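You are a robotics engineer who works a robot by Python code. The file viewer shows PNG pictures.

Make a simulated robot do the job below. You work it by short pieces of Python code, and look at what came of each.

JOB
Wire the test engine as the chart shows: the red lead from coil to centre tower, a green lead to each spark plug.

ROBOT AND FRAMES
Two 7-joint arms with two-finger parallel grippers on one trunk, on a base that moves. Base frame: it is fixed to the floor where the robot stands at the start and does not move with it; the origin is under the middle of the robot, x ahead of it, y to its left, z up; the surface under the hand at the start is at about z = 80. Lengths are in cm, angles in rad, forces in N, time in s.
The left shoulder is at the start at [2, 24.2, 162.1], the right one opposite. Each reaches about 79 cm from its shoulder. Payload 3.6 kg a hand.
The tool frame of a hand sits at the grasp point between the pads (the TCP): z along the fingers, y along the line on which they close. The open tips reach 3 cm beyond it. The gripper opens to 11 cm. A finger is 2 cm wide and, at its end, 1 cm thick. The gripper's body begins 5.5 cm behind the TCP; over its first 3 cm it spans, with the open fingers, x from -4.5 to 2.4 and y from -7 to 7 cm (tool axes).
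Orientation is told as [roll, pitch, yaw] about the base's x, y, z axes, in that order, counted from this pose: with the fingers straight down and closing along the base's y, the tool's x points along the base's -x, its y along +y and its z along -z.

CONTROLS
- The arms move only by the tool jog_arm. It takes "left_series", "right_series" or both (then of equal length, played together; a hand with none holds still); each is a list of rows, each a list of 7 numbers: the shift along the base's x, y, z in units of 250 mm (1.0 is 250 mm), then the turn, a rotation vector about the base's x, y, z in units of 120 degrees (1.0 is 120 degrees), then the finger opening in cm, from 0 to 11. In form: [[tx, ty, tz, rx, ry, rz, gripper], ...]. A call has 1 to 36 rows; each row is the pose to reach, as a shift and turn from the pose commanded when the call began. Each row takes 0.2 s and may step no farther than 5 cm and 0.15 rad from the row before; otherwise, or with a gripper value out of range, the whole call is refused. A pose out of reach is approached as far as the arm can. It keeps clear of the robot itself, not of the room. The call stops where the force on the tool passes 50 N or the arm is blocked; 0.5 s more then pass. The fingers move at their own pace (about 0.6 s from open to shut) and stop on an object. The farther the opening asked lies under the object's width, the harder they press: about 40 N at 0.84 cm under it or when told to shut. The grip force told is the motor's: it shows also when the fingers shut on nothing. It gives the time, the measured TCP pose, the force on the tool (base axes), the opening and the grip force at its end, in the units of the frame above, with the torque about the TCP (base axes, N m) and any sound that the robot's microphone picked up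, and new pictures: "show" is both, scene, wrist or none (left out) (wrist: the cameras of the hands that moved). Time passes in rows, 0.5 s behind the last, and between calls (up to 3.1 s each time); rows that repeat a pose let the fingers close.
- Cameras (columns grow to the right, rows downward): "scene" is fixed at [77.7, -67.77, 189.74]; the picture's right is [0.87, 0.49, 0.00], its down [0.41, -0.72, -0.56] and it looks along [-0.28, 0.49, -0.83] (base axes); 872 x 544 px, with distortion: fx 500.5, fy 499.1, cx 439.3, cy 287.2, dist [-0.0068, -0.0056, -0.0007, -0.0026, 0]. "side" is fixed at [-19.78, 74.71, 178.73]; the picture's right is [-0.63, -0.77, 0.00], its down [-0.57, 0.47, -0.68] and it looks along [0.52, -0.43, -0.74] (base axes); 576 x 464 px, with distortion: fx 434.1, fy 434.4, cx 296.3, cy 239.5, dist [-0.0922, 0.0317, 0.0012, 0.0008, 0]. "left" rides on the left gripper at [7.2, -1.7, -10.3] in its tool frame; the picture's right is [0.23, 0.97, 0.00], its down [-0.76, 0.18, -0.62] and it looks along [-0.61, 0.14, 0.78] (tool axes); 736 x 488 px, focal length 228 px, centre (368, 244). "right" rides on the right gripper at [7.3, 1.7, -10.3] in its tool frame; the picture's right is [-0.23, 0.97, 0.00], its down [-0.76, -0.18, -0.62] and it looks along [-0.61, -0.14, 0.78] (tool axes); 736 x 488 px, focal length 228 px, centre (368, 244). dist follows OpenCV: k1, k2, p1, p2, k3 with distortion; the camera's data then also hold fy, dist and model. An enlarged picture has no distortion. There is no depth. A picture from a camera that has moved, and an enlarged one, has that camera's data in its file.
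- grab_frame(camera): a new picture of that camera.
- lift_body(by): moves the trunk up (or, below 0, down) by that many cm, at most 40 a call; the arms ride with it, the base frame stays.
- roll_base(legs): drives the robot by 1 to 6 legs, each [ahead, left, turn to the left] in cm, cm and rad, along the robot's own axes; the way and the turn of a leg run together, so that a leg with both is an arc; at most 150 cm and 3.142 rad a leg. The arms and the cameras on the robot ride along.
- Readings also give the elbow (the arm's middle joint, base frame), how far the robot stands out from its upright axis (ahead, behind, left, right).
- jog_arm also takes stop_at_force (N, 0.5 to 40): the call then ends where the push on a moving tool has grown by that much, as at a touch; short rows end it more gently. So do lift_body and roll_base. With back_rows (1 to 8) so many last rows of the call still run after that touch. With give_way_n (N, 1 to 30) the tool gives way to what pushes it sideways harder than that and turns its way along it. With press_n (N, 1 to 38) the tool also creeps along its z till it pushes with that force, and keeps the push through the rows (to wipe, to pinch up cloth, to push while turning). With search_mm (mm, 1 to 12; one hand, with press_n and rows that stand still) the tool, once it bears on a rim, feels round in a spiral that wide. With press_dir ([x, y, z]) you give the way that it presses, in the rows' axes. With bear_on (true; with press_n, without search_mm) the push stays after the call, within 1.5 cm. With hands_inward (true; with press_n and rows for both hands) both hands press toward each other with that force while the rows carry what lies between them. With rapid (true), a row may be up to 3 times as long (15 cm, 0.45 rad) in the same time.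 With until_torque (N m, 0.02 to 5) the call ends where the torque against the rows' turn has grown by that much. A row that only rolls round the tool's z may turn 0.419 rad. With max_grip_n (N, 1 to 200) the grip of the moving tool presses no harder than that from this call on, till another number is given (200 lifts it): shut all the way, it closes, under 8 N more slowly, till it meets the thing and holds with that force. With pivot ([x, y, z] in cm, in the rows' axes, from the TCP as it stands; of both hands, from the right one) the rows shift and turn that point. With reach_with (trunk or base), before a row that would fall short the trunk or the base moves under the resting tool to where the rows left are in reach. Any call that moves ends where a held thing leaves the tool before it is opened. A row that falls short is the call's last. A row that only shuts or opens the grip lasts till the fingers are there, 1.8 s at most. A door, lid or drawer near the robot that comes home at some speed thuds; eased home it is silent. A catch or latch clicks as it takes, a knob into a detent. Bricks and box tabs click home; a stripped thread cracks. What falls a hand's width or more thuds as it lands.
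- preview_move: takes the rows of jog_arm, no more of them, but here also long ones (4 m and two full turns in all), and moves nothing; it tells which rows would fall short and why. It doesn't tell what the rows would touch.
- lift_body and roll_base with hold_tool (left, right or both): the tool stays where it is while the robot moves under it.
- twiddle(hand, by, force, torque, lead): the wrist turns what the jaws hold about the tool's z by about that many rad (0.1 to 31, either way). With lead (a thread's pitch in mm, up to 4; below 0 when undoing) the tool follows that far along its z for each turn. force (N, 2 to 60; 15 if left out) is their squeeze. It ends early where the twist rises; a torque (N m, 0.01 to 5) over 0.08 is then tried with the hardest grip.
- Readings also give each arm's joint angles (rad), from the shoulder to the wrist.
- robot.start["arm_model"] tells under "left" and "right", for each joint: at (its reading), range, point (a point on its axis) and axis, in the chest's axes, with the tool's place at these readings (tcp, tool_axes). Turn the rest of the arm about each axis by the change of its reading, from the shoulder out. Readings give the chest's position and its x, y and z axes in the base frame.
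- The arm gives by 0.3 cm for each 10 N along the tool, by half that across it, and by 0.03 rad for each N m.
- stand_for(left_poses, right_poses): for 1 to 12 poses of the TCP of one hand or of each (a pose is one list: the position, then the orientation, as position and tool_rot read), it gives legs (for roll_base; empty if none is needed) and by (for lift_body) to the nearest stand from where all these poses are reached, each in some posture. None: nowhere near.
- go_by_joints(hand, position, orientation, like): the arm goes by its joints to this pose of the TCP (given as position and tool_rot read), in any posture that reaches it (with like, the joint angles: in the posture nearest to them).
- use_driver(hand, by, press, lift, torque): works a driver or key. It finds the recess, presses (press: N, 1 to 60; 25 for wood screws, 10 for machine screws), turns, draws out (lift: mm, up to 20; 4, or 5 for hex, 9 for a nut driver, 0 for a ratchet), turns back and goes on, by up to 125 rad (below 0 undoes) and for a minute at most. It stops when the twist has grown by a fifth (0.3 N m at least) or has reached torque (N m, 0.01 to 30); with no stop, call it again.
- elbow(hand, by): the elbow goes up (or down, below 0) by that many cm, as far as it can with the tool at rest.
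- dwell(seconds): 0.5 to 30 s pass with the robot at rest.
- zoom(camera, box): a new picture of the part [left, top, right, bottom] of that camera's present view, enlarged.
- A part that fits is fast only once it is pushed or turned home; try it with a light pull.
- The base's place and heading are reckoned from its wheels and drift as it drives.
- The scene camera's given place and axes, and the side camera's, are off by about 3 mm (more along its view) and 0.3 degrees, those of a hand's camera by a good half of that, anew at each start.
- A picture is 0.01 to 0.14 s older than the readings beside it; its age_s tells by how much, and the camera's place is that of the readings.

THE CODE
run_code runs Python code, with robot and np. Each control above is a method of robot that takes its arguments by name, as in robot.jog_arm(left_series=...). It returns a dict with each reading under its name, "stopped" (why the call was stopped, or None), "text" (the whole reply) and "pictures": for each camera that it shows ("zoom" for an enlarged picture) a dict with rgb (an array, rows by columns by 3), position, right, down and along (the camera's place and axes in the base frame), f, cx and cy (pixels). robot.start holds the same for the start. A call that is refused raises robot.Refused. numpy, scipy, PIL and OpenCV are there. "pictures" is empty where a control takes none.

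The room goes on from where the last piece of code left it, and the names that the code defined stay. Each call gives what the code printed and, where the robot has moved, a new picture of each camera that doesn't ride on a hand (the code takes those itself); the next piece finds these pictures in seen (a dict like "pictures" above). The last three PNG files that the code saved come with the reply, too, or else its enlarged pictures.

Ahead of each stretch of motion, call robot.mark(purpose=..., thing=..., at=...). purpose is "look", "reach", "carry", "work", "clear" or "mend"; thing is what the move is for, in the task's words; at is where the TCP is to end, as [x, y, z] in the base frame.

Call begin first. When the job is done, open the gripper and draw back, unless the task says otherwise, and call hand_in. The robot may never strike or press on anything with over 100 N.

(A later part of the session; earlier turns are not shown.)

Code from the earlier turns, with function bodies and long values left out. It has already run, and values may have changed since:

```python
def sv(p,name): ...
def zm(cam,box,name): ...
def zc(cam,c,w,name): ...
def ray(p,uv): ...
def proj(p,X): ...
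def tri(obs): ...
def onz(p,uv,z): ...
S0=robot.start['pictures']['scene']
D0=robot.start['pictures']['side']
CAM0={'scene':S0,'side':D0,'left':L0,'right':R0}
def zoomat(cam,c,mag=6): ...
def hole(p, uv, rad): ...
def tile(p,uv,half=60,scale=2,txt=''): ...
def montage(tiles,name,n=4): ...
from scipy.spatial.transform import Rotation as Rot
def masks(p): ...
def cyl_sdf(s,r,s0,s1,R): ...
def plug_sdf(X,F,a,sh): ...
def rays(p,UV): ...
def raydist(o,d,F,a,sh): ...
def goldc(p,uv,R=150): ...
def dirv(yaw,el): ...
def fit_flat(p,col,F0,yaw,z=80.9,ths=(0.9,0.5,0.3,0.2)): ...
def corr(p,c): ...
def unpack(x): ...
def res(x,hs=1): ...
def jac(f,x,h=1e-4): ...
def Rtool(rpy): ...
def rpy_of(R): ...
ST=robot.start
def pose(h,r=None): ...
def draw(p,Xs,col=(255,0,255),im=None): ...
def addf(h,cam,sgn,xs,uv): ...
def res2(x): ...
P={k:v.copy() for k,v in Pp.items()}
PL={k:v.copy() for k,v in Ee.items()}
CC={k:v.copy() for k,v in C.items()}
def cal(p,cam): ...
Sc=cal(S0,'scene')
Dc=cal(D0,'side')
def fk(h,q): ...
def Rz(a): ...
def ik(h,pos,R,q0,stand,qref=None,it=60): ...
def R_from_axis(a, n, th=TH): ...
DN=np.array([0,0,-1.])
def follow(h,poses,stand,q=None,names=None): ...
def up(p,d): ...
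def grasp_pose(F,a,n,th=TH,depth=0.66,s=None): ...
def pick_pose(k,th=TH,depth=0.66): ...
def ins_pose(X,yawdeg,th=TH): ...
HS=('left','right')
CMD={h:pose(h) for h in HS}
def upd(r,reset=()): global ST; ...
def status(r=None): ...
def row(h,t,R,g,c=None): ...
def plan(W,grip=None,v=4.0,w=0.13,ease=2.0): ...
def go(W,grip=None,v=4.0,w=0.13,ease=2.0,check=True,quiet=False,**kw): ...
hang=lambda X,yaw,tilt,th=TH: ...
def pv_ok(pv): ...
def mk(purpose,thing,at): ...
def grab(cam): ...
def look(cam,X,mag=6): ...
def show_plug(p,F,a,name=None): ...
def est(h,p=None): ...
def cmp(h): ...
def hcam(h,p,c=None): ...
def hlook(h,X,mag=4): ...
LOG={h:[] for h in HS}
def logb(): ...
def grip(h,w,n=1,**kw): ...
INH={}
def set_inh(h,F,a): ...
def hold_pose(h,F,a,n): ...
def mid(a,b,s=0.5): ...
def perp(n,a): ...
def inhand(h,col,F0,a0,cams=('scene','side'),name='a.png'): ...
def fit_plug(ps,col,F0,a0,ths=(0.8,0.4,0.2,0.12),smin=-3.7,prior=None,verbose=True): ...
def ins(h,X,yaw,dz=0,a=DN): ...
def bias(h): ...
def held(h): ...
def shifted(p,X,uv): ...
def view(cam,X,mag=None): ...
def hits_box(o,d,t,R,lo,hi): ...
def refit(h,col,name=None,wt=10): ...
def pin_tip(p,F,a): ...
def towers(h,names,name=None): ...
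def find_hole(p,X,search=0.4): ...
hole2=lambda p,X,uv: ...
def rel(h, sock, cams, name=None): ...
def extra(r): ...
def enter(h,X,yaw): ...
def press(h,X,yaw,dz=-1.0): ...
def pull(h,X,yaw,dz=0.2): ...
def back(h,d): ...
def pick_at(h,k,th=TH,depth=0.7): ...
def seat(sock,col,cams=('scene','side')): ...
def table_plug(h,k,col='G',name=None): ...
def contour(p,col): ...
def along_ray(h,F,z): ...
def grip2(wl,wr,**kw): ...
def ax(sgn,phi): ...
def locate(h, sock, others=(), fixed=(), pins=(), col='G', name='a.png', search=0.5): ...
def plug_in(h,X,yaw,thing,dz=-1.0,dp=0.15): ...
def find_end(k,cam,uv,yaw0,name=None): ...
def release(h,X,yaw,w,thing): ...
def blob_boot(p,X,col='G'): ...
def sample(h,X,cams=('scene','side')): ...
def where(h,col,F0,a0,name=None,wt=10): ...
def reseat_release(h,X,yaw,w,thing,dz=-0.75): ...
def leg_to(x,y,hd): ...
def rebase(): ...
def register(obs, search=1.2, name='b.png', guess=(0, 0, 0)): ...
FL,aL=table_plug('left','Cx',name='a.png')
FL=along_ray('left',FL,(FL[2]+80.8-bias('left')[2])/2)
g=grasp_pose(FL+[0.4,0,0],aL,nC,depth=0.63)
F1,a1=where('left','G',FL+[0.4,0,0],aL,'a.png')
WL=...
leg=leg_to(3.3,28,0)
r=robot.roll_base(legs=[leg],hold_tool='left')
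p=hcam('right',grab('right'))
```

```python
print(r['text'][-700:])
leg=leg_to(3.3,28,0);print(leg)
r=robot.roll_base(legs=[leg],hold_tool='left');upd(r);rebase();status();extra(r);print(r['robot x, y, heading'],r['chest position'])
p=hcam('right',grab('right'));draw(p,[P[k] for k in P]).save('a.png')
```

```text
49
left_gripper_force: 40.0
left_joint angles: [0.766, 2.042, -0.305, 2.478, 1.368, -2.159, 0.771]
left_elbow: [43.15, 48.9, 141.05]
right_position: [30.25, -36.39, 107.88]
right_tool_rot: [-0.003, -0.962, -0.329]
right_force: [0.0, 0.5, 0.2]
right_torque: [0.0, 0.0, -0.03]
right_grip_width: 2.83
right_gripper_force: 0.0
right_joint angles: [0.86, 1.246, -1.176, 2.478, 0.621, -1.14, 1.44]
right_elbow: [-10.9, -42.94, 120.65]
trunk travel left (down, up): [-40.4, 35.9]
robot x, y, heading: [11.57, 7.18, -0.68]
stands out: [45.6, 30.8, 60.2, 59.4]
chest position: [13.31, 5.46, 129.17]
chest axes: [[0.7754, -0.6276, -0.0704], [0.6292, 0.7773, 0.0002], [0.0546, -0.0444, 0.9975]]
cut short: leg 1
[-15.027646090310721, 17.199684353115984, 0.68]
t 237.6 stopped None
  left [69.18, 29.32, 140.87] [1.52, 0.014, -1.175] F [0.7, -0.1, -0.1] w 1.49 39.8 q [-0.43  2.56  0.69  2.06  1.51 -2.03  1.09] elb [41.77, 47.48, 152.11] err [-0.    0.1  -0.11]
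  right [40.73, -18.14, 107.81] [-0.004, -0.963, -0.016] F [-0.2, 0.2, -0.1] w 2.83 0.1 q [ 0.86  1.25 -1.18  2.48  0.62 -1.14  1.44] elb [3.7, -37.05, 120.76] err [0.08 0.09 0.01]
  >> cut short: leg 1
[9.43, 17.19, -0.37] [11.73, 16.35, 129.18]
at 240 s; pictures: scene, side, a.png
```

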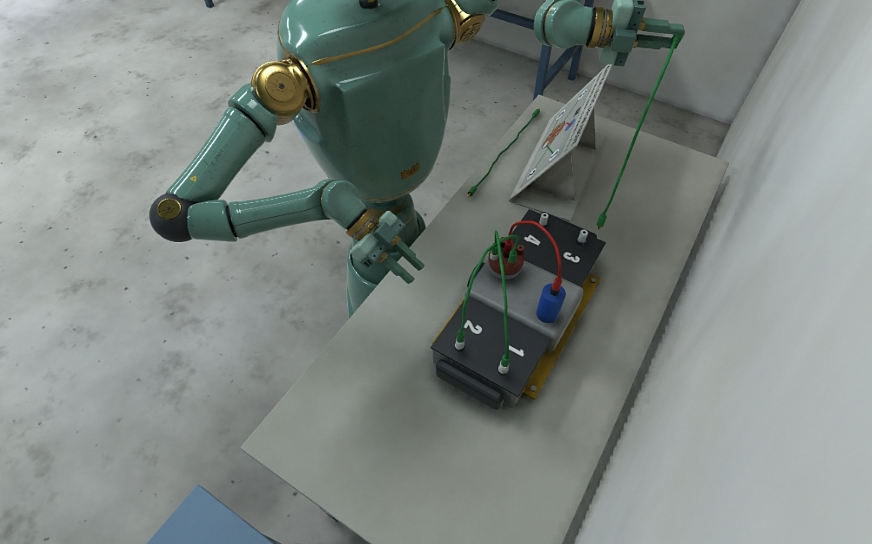

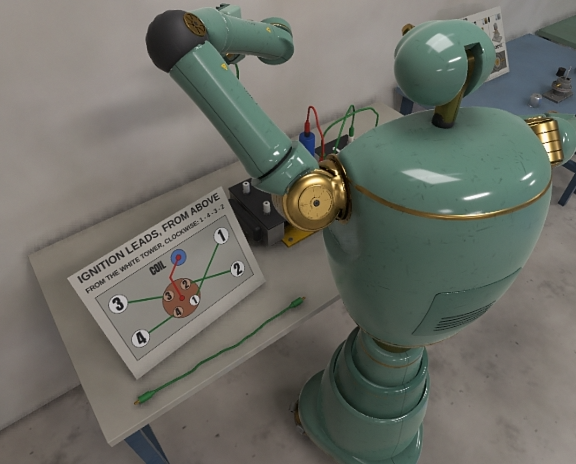

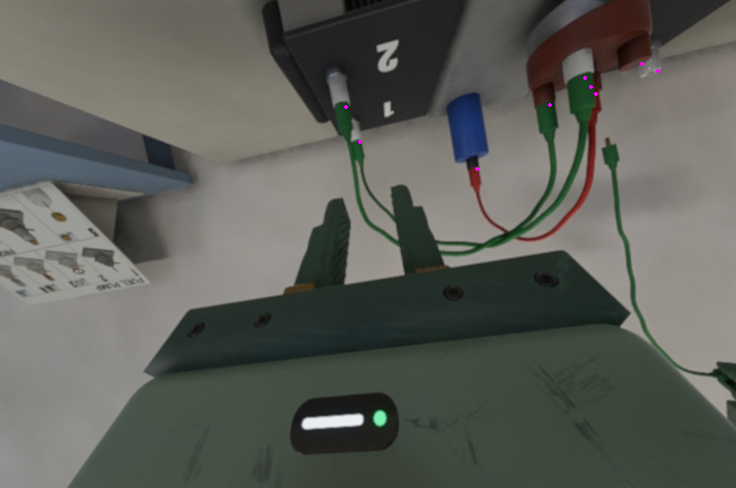

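```python
def chest(): return np.array(ST['chest position']),np.array(ST['chest axes']).T
def fkw(h,q):
    c,A=chest();t,R,pts,_=fk(h,q);return A@t+c,A@R,pts@A.T+c
def ikw(h,ps,q0):
    c,A=chest();q,e,_=ik(h,A.T@(ps[0]-c),A.T@ps[1],q0,(0,0,0,0),it=200);return q,e
q0=np.array(ST['left_joint angles'])
def hang_of(t,R):
    F=t+R@INH['left'][0];a=R@INH['left'][1];return F-14*np.r_[a[:2],0]-[0,0,39.5+8*a[2]]
rng=np.random.default_rng(0);best=[]
for yaw in(30,45,60,75):
  for Fx,Fy in((66,30),(68,33),(70,30),(64,33)):
    a=dirv(np.radians(yaw),0);tp=hold_pose('left',[Fx,Fy,142],a,dirv(np.radians(yaw-90),0))
    for k in range(12):
        q,er=ikw('left',tp,[rng.uniform(0,1.8),rng.uniform(0.5,1.4),rng.uniform(-1.4,0.3),2.2,rng.uniform(0,2),-1.2,rng.uniform(-1,1.5)])
        if er>2e-3 or q[1]>1.3:continue
        Hs=np.array([hang_of(*fkw('left',q0+(q-q0)*s)[:2]) for s in np.linspace(0,1,11)]);dev=np.linalg.norm(Hs-np.linspace(Hs[0],Hs[-1],11),axis=1).max()
        best.append((dev,yaw,Fx,Fy,q,Hs))
best.sort(key=lambda b:b[0])
for b in best[:8]:print(round(b[0],1),b[1:4],np.round(b[4],2),b[5].min(0),b[5].max(0),b[5][-1])
```

```text
7.2 (30, 64, 33) [ 0.33  1.29  0.49  2.42  1.35 -1.12 -0.58] [51.877 17.859 99.511] [ 71.192  27.751 102.501] [ 51.877  25.998 102.501]
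13.0 (30, 66, 30) [ 0.73  1.24  0.04  2.37  1.25 -1.18 -0.52] [53.873 17.859 99.351] [ 71.455  32.478 102.538] [ 53.873  23.009 102.496]
13.4 (30, 66, 30) [ 0.74  1.19  0.06  2.37  1.27 -1.23 -0.54] [53.867 17.859 99.178] [ 71.473  32.897 102.588] [ 53.867  23.009 102.495]
13.6 (30, 68, 33) [ 0.7   0.98  0.25  2.29  1.4  -1.39 -0.77] [55.879 17.859 98.978] [ 71.619  34.842 102.818] [ 55.879  25.998 102.501]
13.7 (30, 66, 30) [ 0.75  1.16  0.07  2.37  1.28 -1.27 -0.55] [53.877 17.859 99.071] [ 71.486  33.193 102.632] [ 53.877  22.998 102.502]
13.8 (30, 68, 33) [ 0.71  0.96  0.25  2.29  1.41 -1.42 -0.77] [55.876 17.859 98.928] [ 71.626  35.088 102.884] [ 55.876  25.998 102.502]
14.2 (30, 68, 33) [ 0.72  0.92  0.26  2.29  1.42 -1.46 -0.78] [55.875 17.859 98.846] [ 71.636  35.493 102.996] [ 55.875  26.004 102.497]
14.3 (30, 66, 30) [ 0.76  1.09  0.09  2.37  1.3  -1.34 -0.57] [53.877 17.859 98.82 ] [ 71.513  33.845 102.729] [ 53.877  22.998 102.502]
at 240 s; pictures: none, as the robot has not moved
```

```python
tp=hold_pose('left',[65,32,142],dirv(np.radians(35),0),dirv(np.radians(-55),0))
mk('carry','green lead for spark plug 3',tp[0])
go({'left':[tp]},v=1.5,w=0.09,ease=6);logb()
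```

```text
rows 17
t 244.9 stopped None
  left [61.41, 32.52, 141.95] [1.57, -0.004, -2.091] F [0.1, 0.0, -0.4] w 1.49 40.3 q [-0.09  1.54  0.75  2.44  1.09 -1.02 -0.25] elb [35.64, 66.47, 129.74] err [ 0.1  -0.09 -0.03]
  right [40.75, -18.13, 107.8] [-0.004, -0.963, -0.016] F [-0.2, -0.3, 0.1] w 2.83 0.1 q [ 0.86  1.25 -1.18  2.48  0.62 -1.14  1.44] elb [3.78, -37.03, 120.8] err [0.1 0.1 0. ]
at 246 s; pictures: scene, side
```

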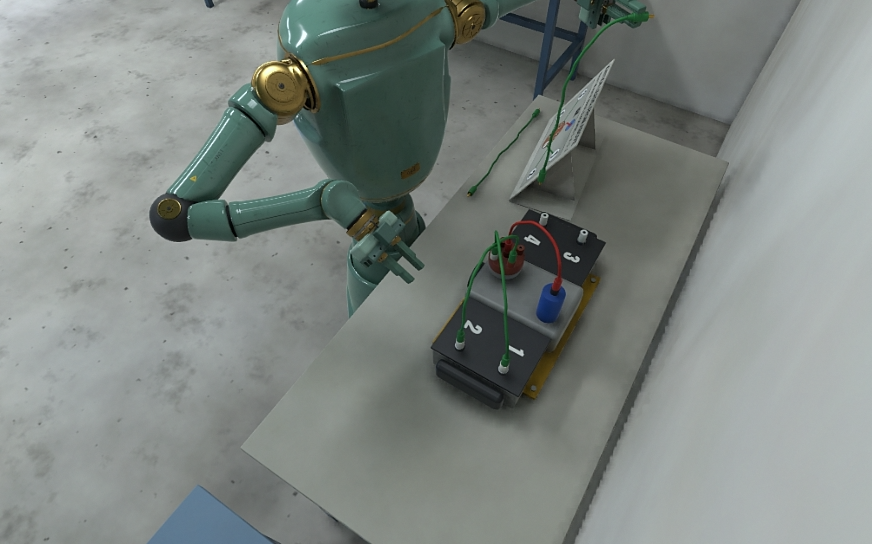

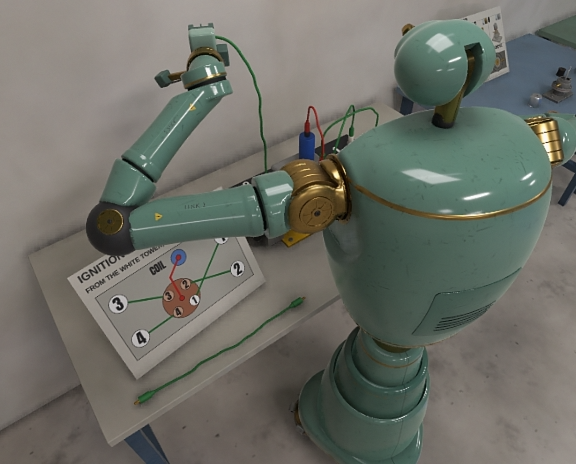

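```python
r=robot.elbow(hand='left',by=-14);upd(r);status();extra(r)
if ST['left_joint angles'][1]<1.3:
    leg=leg_to(3.3,28,0);print(leg)
    r=robot.roll_base(legs=[leg],hold_tool='left');upd(r);rebase();status();extra(r);print(r['robot x, y, heading'],r['chest position'])
p=hcam('right',grab('right'));draw(p,[P[k] for k in P]).save('a.png')
```

```text
t 251.7 stopped None
  left [61.39, 32.47, 141.83] [1.568, -0.004, -2.092] F [0.2, 0.3, -0.9] w 1.49 39.4 q [ 0.81  0.83  0.22  2.44  1.38 -1.75 -0.55] elb [45.75, 54.54, 115.78] err [ 0.08 -0.14 -0.15]
  right [40.78, -18.17, 107.79] [-0.004, -0.963, -0.016] F [-0.2, 0.6, -0.2] w 2.83 0.1 q [ 0.86  1.25 -1.18  2.48  0.62 -1.14  1.44] elb [3.78, -37.03, 120.8] err [ 0.13  0.06 -0.01]
[-8.061606830792696, 9.562229267402435, 0.37]
t 255.9 stopped None
  left [61.48, 33.1, 141.88] [1.569, -0.003, -2.085] F [0.1, 1.1, -0.4] w 1.49 39.7 q [ 1.2   0.17 -0.5   1.86  0.81 -1.37 -0.79] elb [36.75, 56.59, 117.97] err [ 0.11  0.16 -0.16]
  right [45.53, 6.76, 107.84] [-0.004, -0.962, 0.361] F [-0.1, 0.9, -0.1] w 2.83 0.0 q [ 0.86  1.25 -1.18  2.48  0.62 -1.14  1.44] elb [17.93, -24.91, 121.04] err [0.03 0.15 0.03]
[3.45, 28.12, 0.01] [6.0, 28.21, 129.12]
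at 259 s; pictures: scene, side, a.png
```

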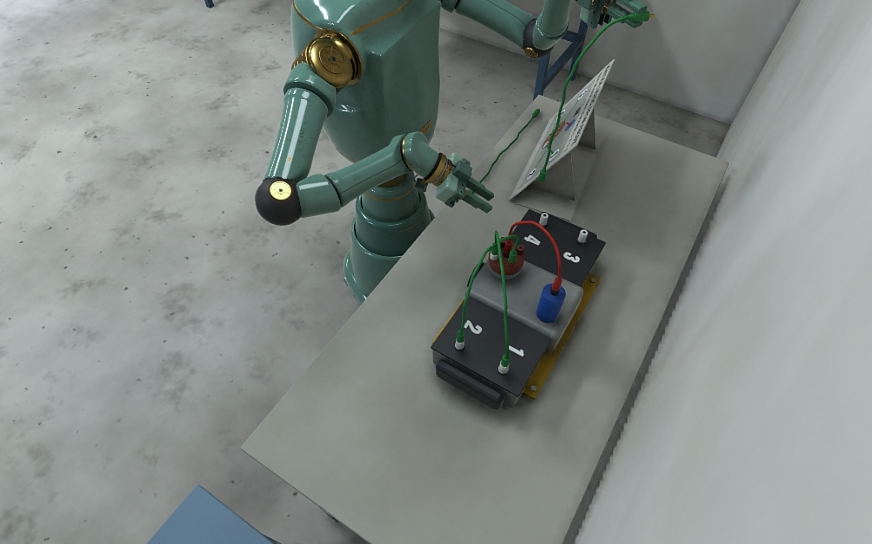

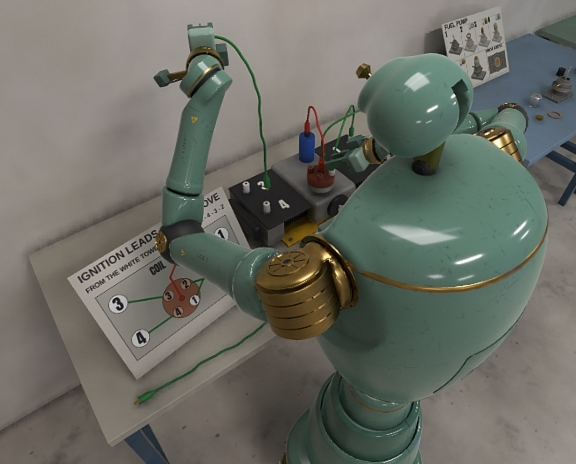

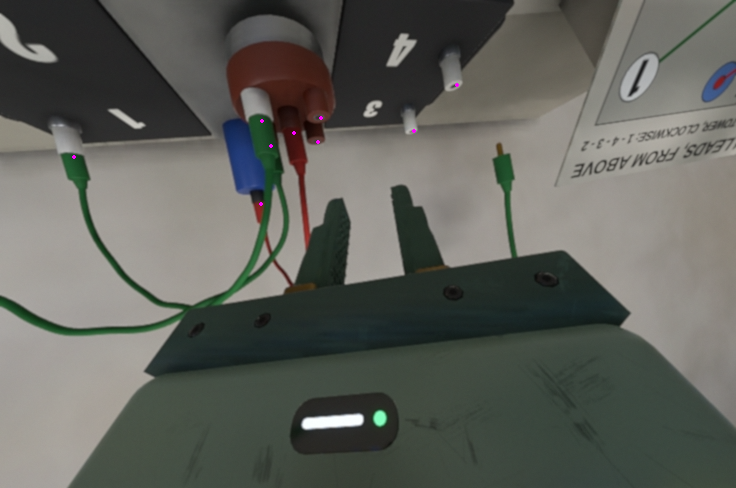

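```python
xr=register([('right',k) for k in('T3','T4','P3','P4')],search=0.9)
def apply_reg(x):
    global Sc,Dc
    c0=P['TC'].copy();T=lambda X:Rz(x[2])@(X-c0)+c0+[x[0],x[1],0]
    for k in P:P[k]=T(P[k])
    for k in PL:PL[k]=np.r_[T(PL[k][:3]),PL[k][3]+x[2],0]
    for cam in('scene','side'):
        p0=np.array(CAM0[cam]['position']);CC[cam]=np.r_[T(p0+CC[cam][:3])-p0,(Rot.from_rotvec([0,0,x[2]])*Rot.from_rotvec(CC[cam][3:])).as_rotvec()]
    Sc=cal(S0,'scene');Dc=cal(D0,'side')
```

```text
[ 0.071 -0.177 -0.01  -0.088] sd [0.118 0.032 0.003 0.046] res [0.574 0.392 0.617 0.631]
at 264 s; pictures: b.png
```

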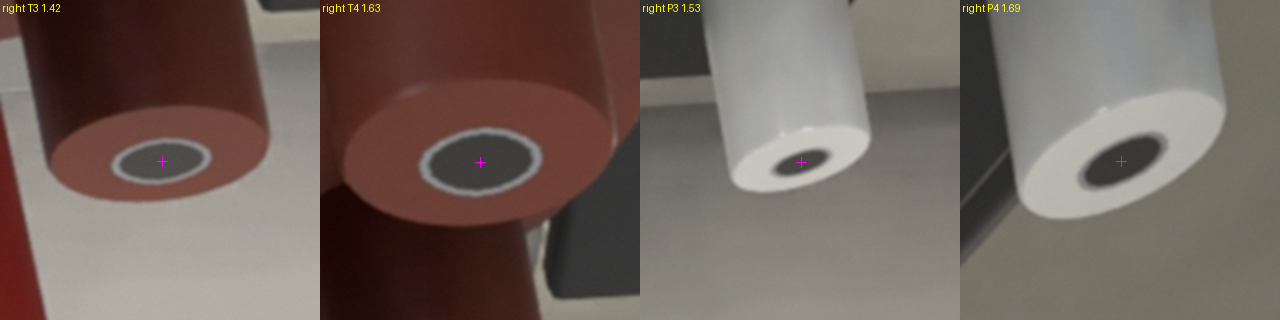

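```python
apply_reg(xr)
X=tri([(Sc,(543,176)),(Dc,(268,185))])[0];print(X)
for i in range(2): Fw,aw,Fh,ph=sample('right',X)
show_plug(ph,Fh,aw,'a.png')
```

```text
[ 53.698  24.362 103.541]
[0.04 0.03 0.05] fixed [ 53.875  24.151 102.654] [-0.012 -0.047 -0.999] hand [ 54.173  24.335 102.455]
[0.04 0.03 0.06] fixed [ 53.875  24.151 102.654] [-0.012 -0.047 -0.999] hand [ 54.17   24.332 102.453]
at 273 s; pictures: a.png
```

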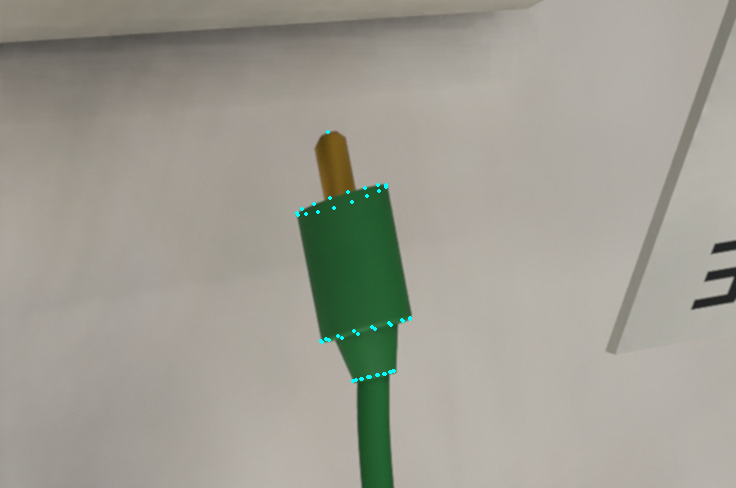

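```python
Ft=(Fh+Fw-bias('right'))/2
n_=perp(dirv(np.radians(12),0),aw);g=grasp_pose(Ft,aw,n_,depth=0.95,s=-2.25)
mk('reach','green lead for spark plug 3',g[0])
go({'right':[(g[0]-6*n_+[0,-2,0.3],g[1]),(g[0]-3.2*n_,g[1]),g]},{'right':3.8},v=2.4,ease=3);logb()
F1,a1=where('right','G',Ft,aw,'a.png')
```

```text
rows 12
t 276.4 stopped None
  left [61.51, 33.07, 141.87] [1.569, -0.003, -2.085] F [-0.2, 0.1, 0.2] w 1.49 39.9 q [ 1.2   0.17 -0.5   1.86  0.81 -1.37 -0.79] elb [36.75, 56.59, 117.97] err [ 0.14  0.13 -0.17]
  right [52.03, 24.06, 105.16] [-0.098, -1.112, 0.298] F [-0.1, -0.5, -0.2] w 3.86 0.0 q [ 0.84  0.46 -1.27  2.08  0.36 -1.68  1.68] elb [29.37, -7.0, 108.75] err [ 0.12  0.15 -0.05]
  fit n [156] med 0.002
276.4 [ 54.088  24.115 102.464] [-0.009 -0.051 -0.999] depth 0.91 s -2.35 lat -0.13
at 278 s; pictures: scene, side, a.png
```

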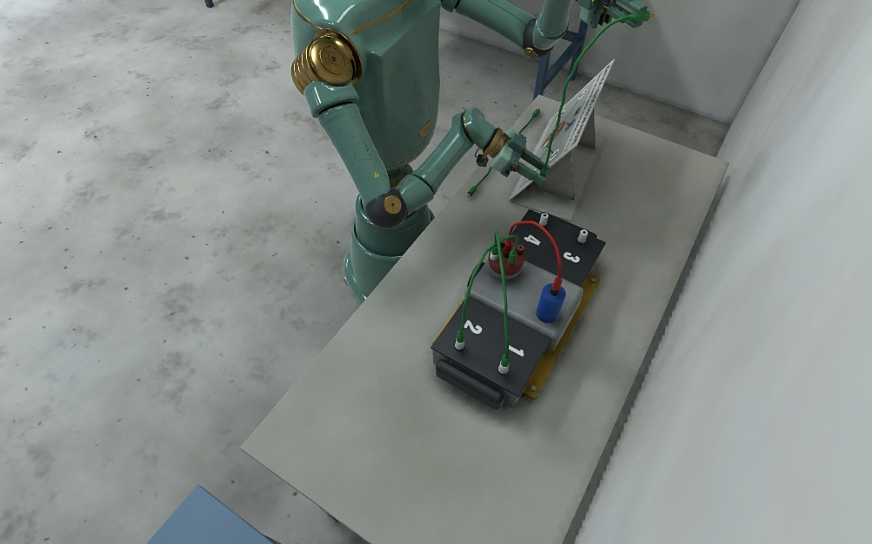

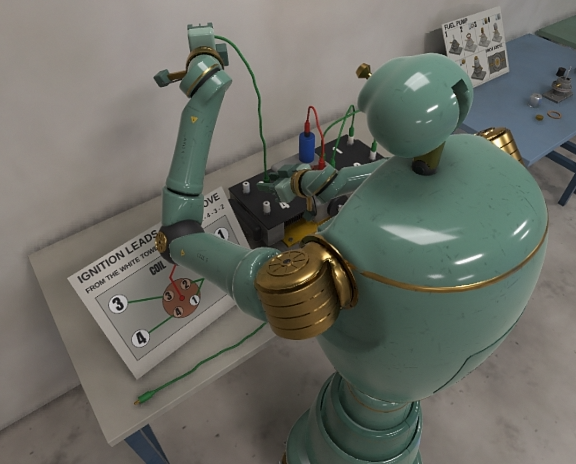

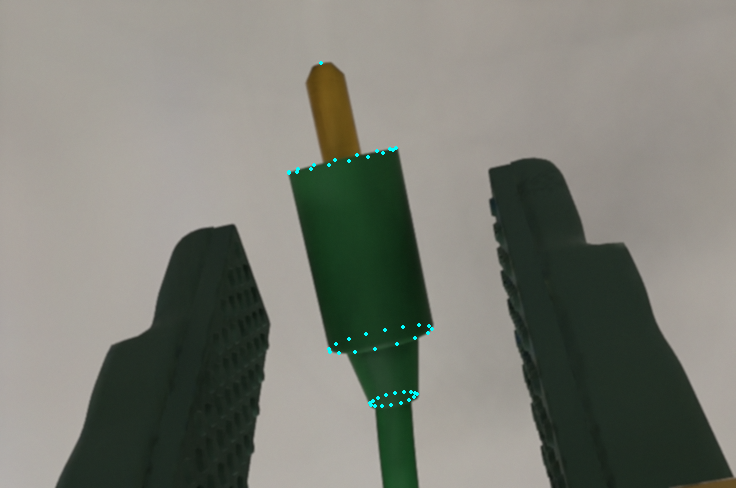

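```python
F1,a1=where('right','G',Ft,aw);F1,a1=where('right','G',Ft,aw,'a.png')
```

```text
fit n [156] med 0.002
276.4 [ 54.075  24.109 102.463] [-0.007 -0.052 -0.999] depth 0.93 s -2.35 lat -0.13
  fit n [156] med 0.002
276.4 [ 54.099  24.11  102.462] [-0.009 -0.051 -0.999] depth 0.91 s -2.35 lat -0.13
at 283 s; pictures: a.png
```

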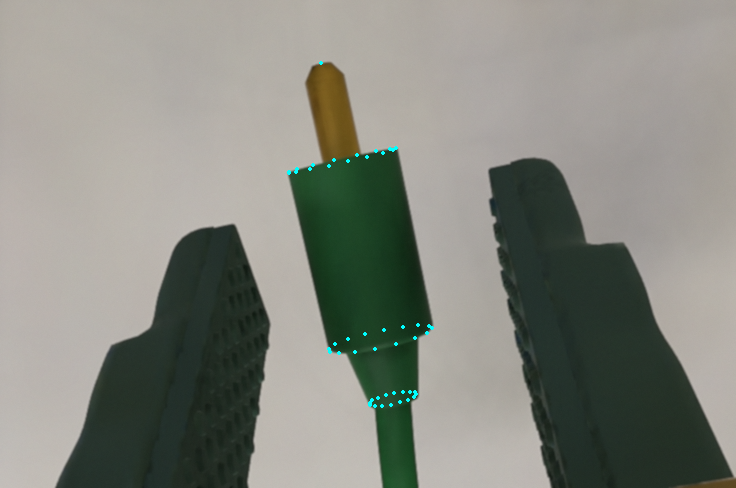

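```python
grip('right',0,max_grip_n=6)
F1,a1=where('right','G',F1,aw,'a.png');set_inh('right',F1,a1)
assert np.linalg.norm(F1-Ft)<0.5
WL=[hold_pose('left',[68,27,130],[0.45,0.7,-0.5],dirv(np.radians(-30),0)),hold_pose('left',[68.5,23,112],[0.12,0.3,-0.95],dirv(np.radians(-12),0)),ins('left',P['P3']-bias('left'),-5,4.5)]
WR=[ins('right',[51,17,103.5],12),ins('right',[48.7,10,104],10),ins('right',[48.5,8.5,104],8)]
mk('carry','green lead for spark plug 3',WL[-1][0])
go({'left':WL,'right':WR},v=3.2,max_grip_n=200);logb()
for h in HS:
    F,a=refit(h,'G');set_inh(h,F,a)
sv(grab('left'),'b.png');sv(look('scene',P['P3']+[-6,0,5],5),'c.png')
```

```text
t 289.2 stopped None
  left [61.51, 33.07, 141.86] [1.569, -0.003, -2.085] F [-0.3, 0.6, -0.2] w 1.49 39.7 q [ 1.2   0.18 -0.5   1.86  0.81 -1.37 -0.79] elb [36.75, 56.59, 117.97] err [ 0.14  0.13 -0.18]
  right [51.92, 23.98, 105.34] [-0.094, -1.109, 0.296] F [0.3, -0.1, 0.8] w 1.59 9.4 q [ 0.84  0.46 -1.26  2.09  0.36 -1.68  1.67] elb [29.38, -6.83, 108.6] err [0.01 0.07 0.13]
  fit n [159] med 0.003
289.2 [ 53.967  24.223 102.451] [-0.007 -0.039 -0.999] depth 1.02 s -2.35 lat -0.01
in hand right (array([ 1.563, -0.002,  3.085]), array([0.903, 0.007, 0.429])) 64.59030965441772
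rows 18
t 294.4 stopped None
  left [65.76, 22.14, 100.22] [-0.019, -1.133, -0.072] F [-0.5, 0.5, -0.4] w 1.49 40.3 q [ 0.69 -0.25 -0.71  1.12 -0.29 -1.04  1.18] elb [26.97, 42.95, 106.25] err [ 0.12 -0.04 -0.12]
  right [46.32, 8.34, 106.8] [-0.014, -1.127, 0.163] F [0.3, 0.3, -1.0] w 1.51 40.0 q [ 0.71  1.05 -1.19  2.47  0.3  -1.47  1.76] elb [19.79, -21.55, 115.29] err [-0.08  0.12  0.06]
  fit n [188] med 0.004
moved in hand [-0.149 -0.013 -0.011] [ 0.003 -0.007  0.   ]
in hand left (array([1.388, 0.003, 3.373]), array([ 0.904, -0.   ,  0.427])) 64.69208324244218
  fit n [193] med 0.004
moved in hand [-0.063 -0.001  0.006] [ 0.006 -0.005  0.   ]
in hand right (array([1.585, 0.007, 3.026]), array([0.901, 0.001, 0.434])) 64.29159940548297
at 294 s; pictures: scene, side, a.png, b.png, c.png
```

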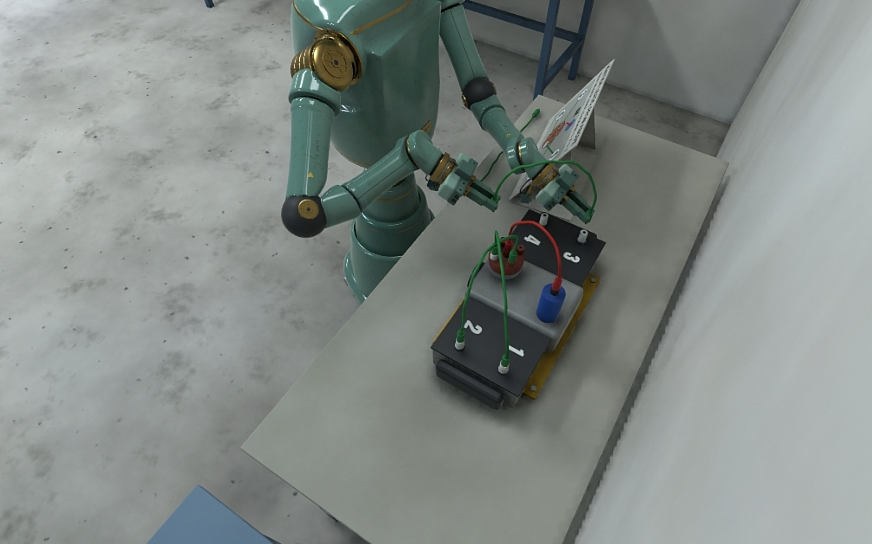

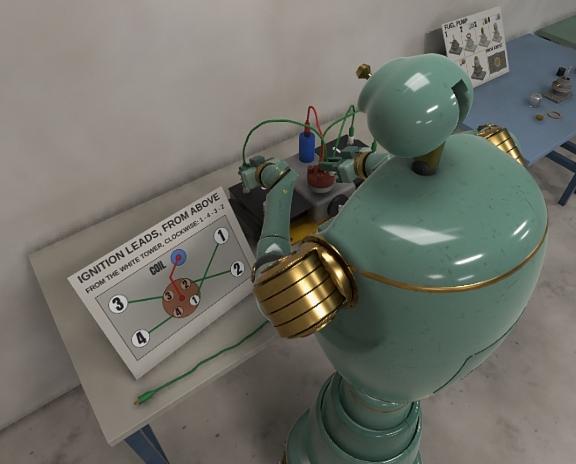

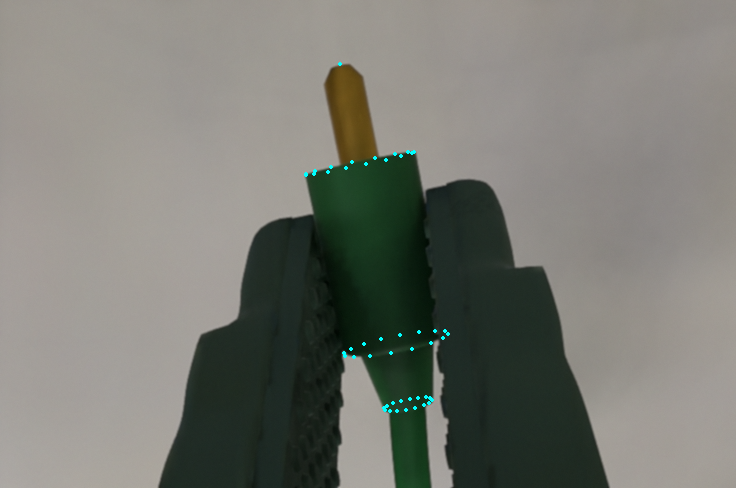

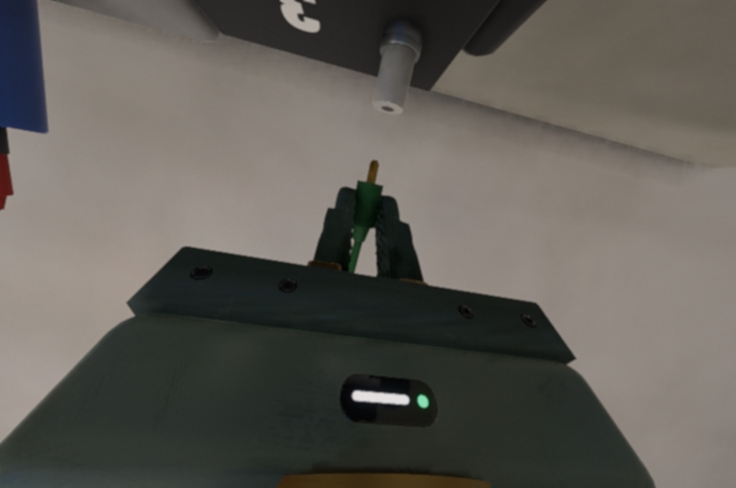

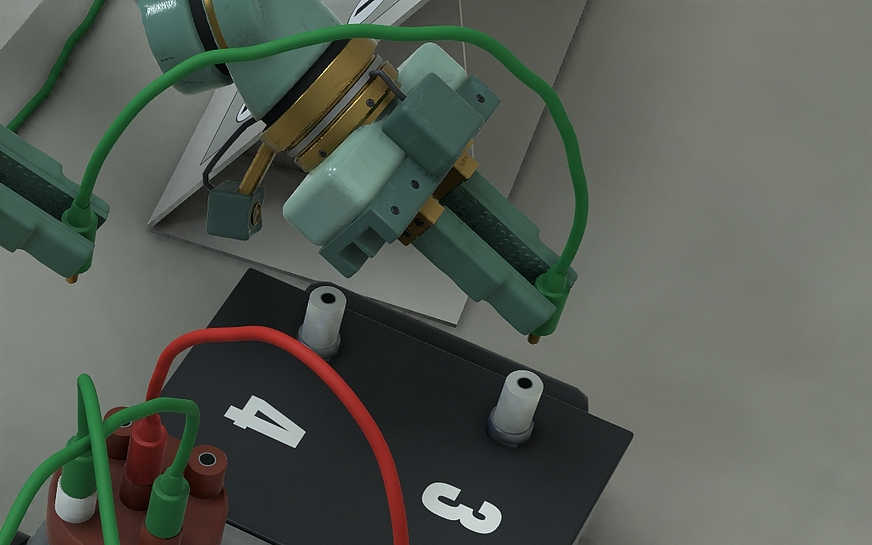

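```python
bL=locate('left','P3',[],fixed=['scene'],pins=['scene'],name='a.png',search=0.6)
```

```text
left b [-0.197 -0.062 -0.004] sd [0.04  0.025 0.027] b0 [ 0.033  0.004 -0.005] rot [-0.001  0.    -0.   ] res [1.197 0.163 0.417 0.115 0.84 ] tip-sock [-0.355 -0.074  3.288]
at 294 s; pictures: a.png
```

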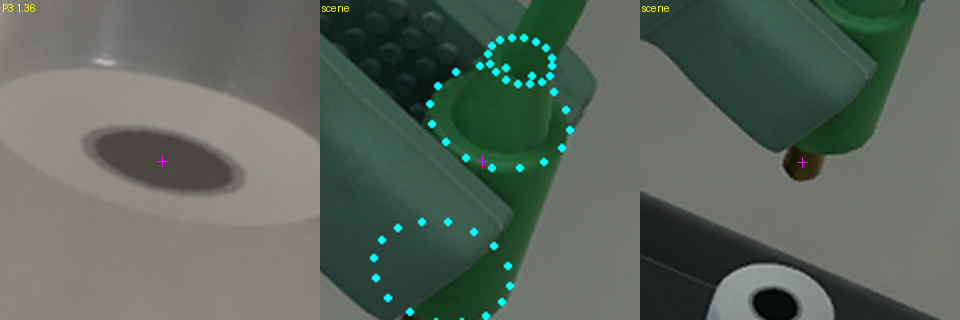

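```python
def enter(h,X,yaw):
    r=go({h:[ins(h,X,yaw,2.4),ins(h,X,yaw,0.9)]},v=0.7,ease=3,stop_at_force=7,quiet=True);extra(r);print('enter F',ST[h+'_force'])
    sv(hlook(h,X+[0,0,1],4),'a.png');return r
XL=plug_in('left',P['P3']-bL+0.05*dirv(np.radians(-5),0),-5,'green lead into spark plug 3',dz=-1.1,dp=0.12)
```

```text
rows 9
t 296.9 stopped stopped in row 9 (left hand): the force on the tool changed by as much as was asked; the commanded pose now lies on the row's line, as far along as the tool got
  left [66.12, 22.31, 96.81] [-0.002, -1.125, -0.087] F [-3.0, 0.0, -0.5] w 1.49 39.6 q [ 0.7  -0.26 -0.73  0.99 -0.37 -0.94  1.24] elb [26.88, 42.55, 106.36] err [0. 0. 0.]
  right [46.29, 8.33, 106.82] [-0.014, -1.127, 0.163] F [-0.5, 0.3, 0.0] w 1.51 40.1 q [ 0.71  1.05 -1.19  2.47  0.3  -1.47  1.76] elb [19.79, -21.55, 115.29] err [-0.11  0.11  0.08]
  >> stopped in row 9 (left hand): the force on the tool changed by as much as was asked; the commanded pose now lies on the row's line, as far along as the tool got
enter F [-3.0, 0.0, -0.5]
NOT ENTERED
at 297 s; pictures: scene, side, a.png
```

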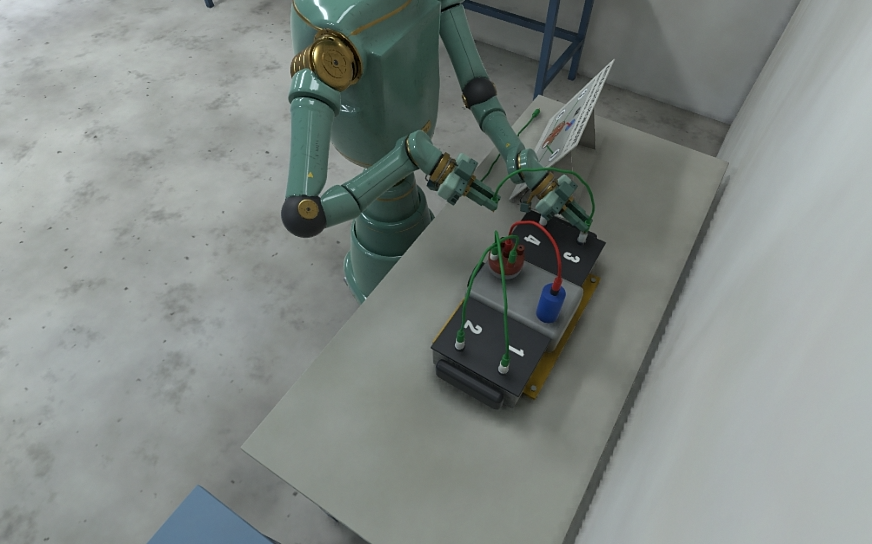

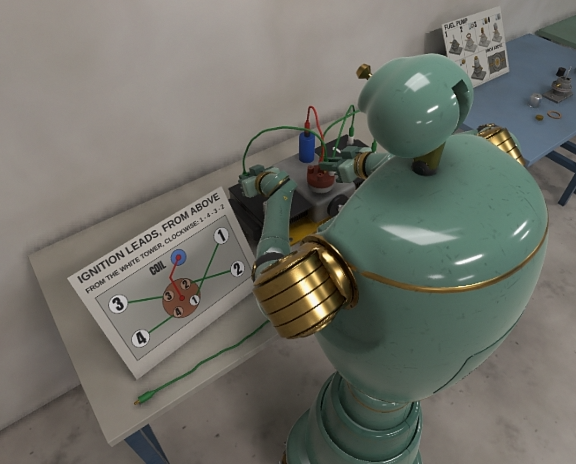

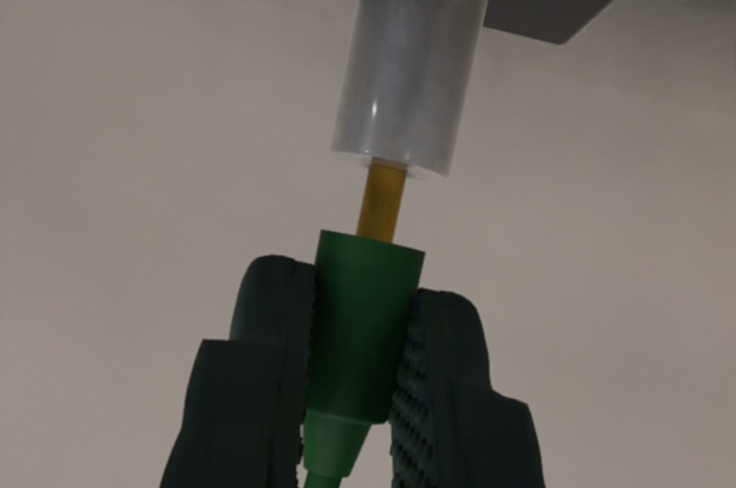

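```python
F,a=held('left');XL=F+[-0.09,0,-1.17]
Rk=ins('left',XL,-5,0)[1];CMD['left']=(F-Rk@INH['left'][0],Rk)
r=press('left',XL,-5,-1.1)
if not r['stopped'] and 'snap' in r['text']: pull('left',XL,-5,0.1)
```

```text
>> heard: snap
press F [-0.3, 2.6, 19.4]
pull F [0.1, -2.4, -3.0]
at 301 s; pictures: scene, side, b.png, c.png
```

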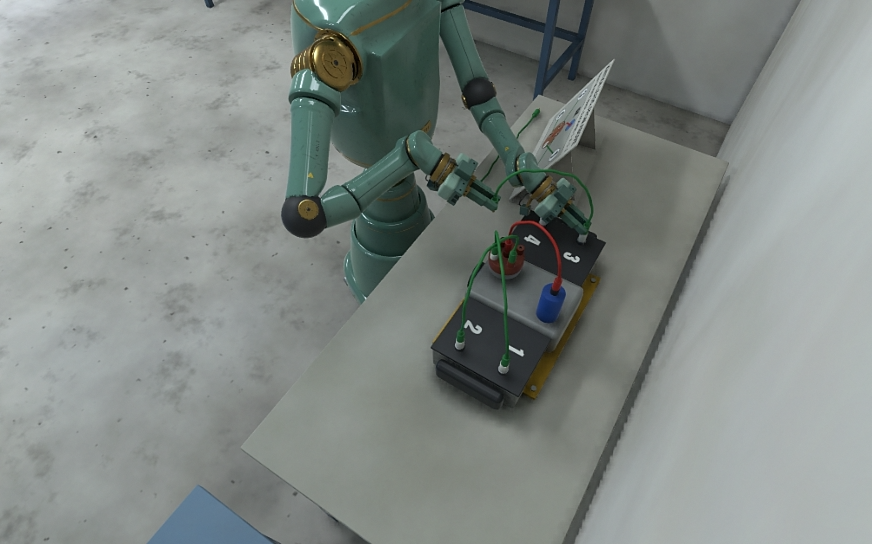

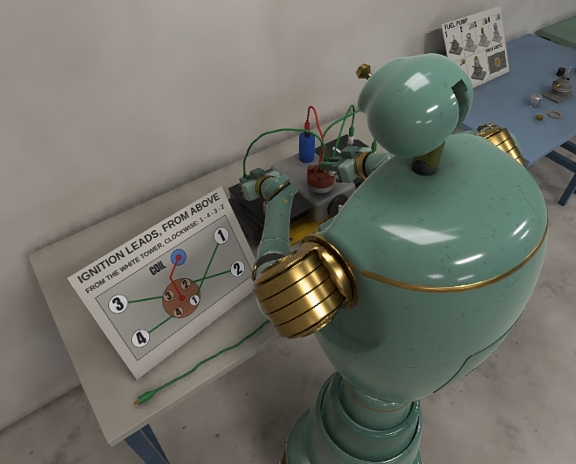

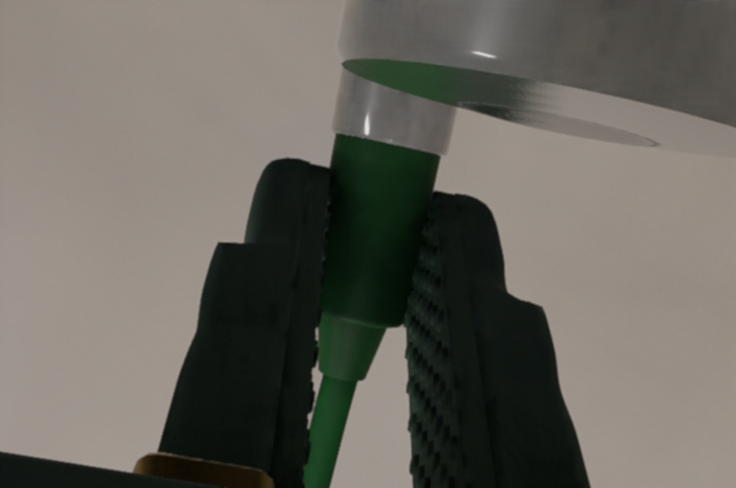

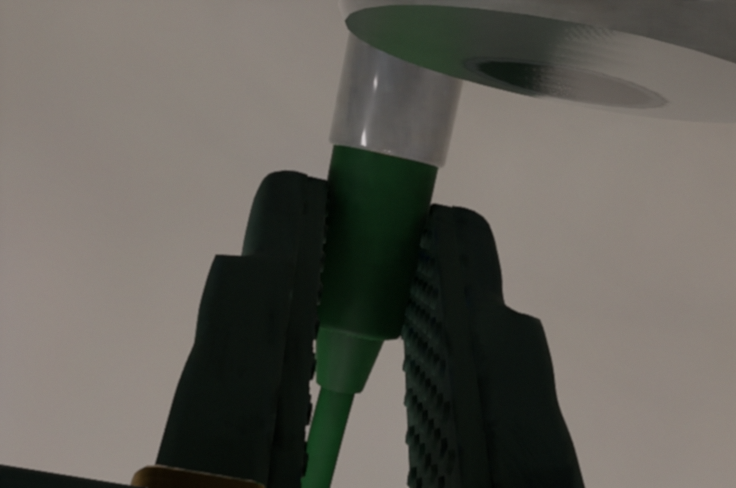

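```python
release('left',XL,-5,2.8,'green lead in spark plug 3')
LOG['left'].clear();logb()
gL=up(pick_at('left','Db'),[0,0,6]);bl=back('left',6)
w2=(np.array([47,28,105.]),R_from_axis(DN,dirv(np.radians(-5),0),np.radians(45)))
w3=(np.array([37,48,103.]),mid(w2,gL,0.55)[1])
WL=[bl,w2,w3,gL]
WR=[CMD['right'],ins('right',[49.5,8.7,104],5),ins('right',[54.5,9.7,104],-22),ins('right',P['T3']-bias('right'),-47.5,3.7)]
mk('carry','green lead for spark plug 3',WR[-1][0])
go({'left':WL,'right':WR},v=3.5,ease=3);logb()
F,a=refit('right','G');set_inh('right',F,a)
sv(grab('right'),'b.png');sv(look('scene',P['T3']+[0,0,3],5),'c.png')
```

```text
release None [-0.5, -0.3, -0.1] 2.81
rows 27
t 308.7 stopped None
  left [33.63, 75.5, 89.2] [-0.001, 0.431, -1.617] F [0.1, -0.9, 0.1] w 2.81 0.0 q [ 0.67  1.35 -1.28  2.    1.23 -1.64 -0.26] elb [13.3, 82.3, 121.53] err [-0.12  0.01  0.17]
  right [55.79, 7.27, 104.51] [-0.004, -1.124, -0.822] F [-0.1, 0.3, -1.0] w 1.55 39.9 q [ 0.65  0.26 -0.83  1.77  0.36 -2.45  2.24] elb [26.43, -1.35, 104.2] err [-0.02  0.1   0.13]
  fit n [194] med 0.005
moved in hand [-0.004 -0.017  0.003] [-0.    -0.006  0.   ]
in hand right (array([ 1.578, -0.008,  3.034]), array([ 0.899, -0.003,  0.437])) 64.06248964440864
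at 309 s; pictures: scene, side, b.png, c.png
```

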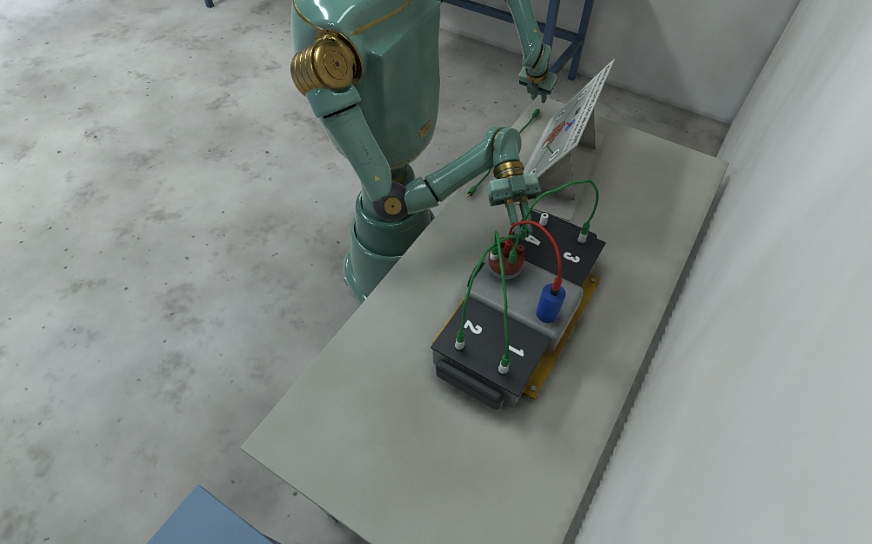

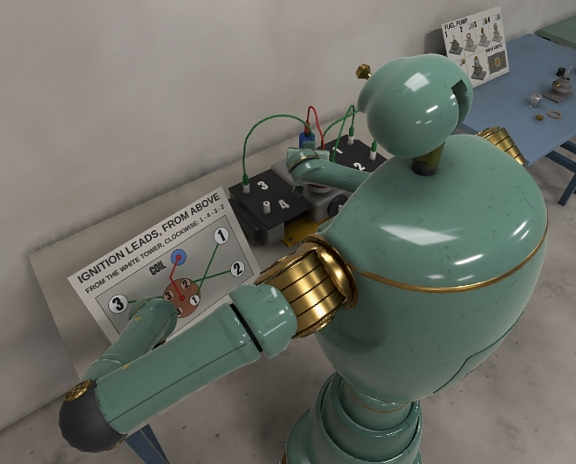

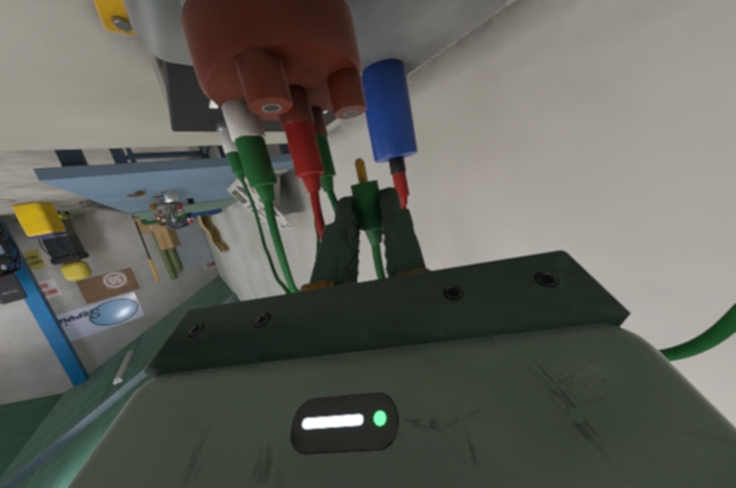

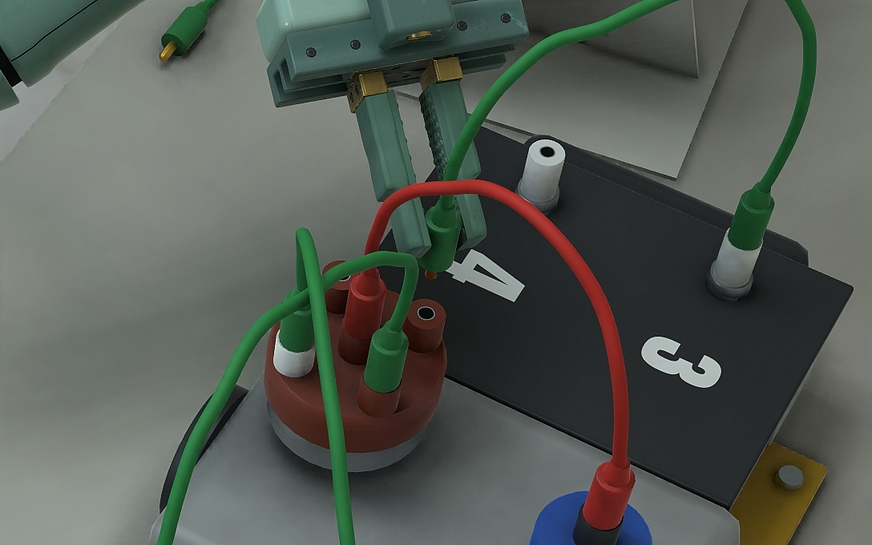

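```python
bR=locate('right','T3',['T4'],fixed=['scene'],pins=['scene'],name='a.png',search=0.45)
```

```text
right b [-0.208  0.15   0.233] sd [0.024 0.038 0.021] b0 [-0.03   0.026  0.02 ] rot [0.    0.001 0.   ] res [1.517 0.154 0.205 0.284 0.442 0.887] tip-sock [-0.183  0.112  2.725]
at 309 s; pictures: a.png
```

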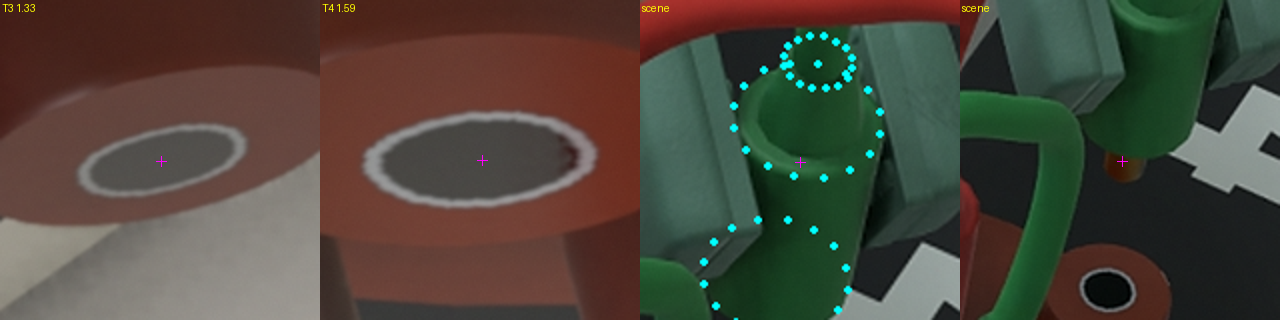

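```python
def enter(h,X,yaw):
    r=go({h:[ins(h,X,yaw,2.4),ins(h,X,yaw,0.9)]},v=0.6,ease=3,stop_at_force=9,quiet=True);extra(r);print('enter F',ST[h+'_force'])
    sv(hlook(h,X+[0,0,1],4),'a.png');return r
XR=plug_in('right',P['T3']-bR+0.03*dirv(np.radians(-47.5),0),-47.5,'green lead into tower 3',dz=-0.95,dp=0.1)
```

```text
enter F [1.8, 0.5, 2.4]
  >> heard: snap
press F [-0.3, 0.4, 19.8]
pull F [-2.4, 1.2, -1.8]
at 314 s; pictures: scene, side, a.png, b.png, c.png
```

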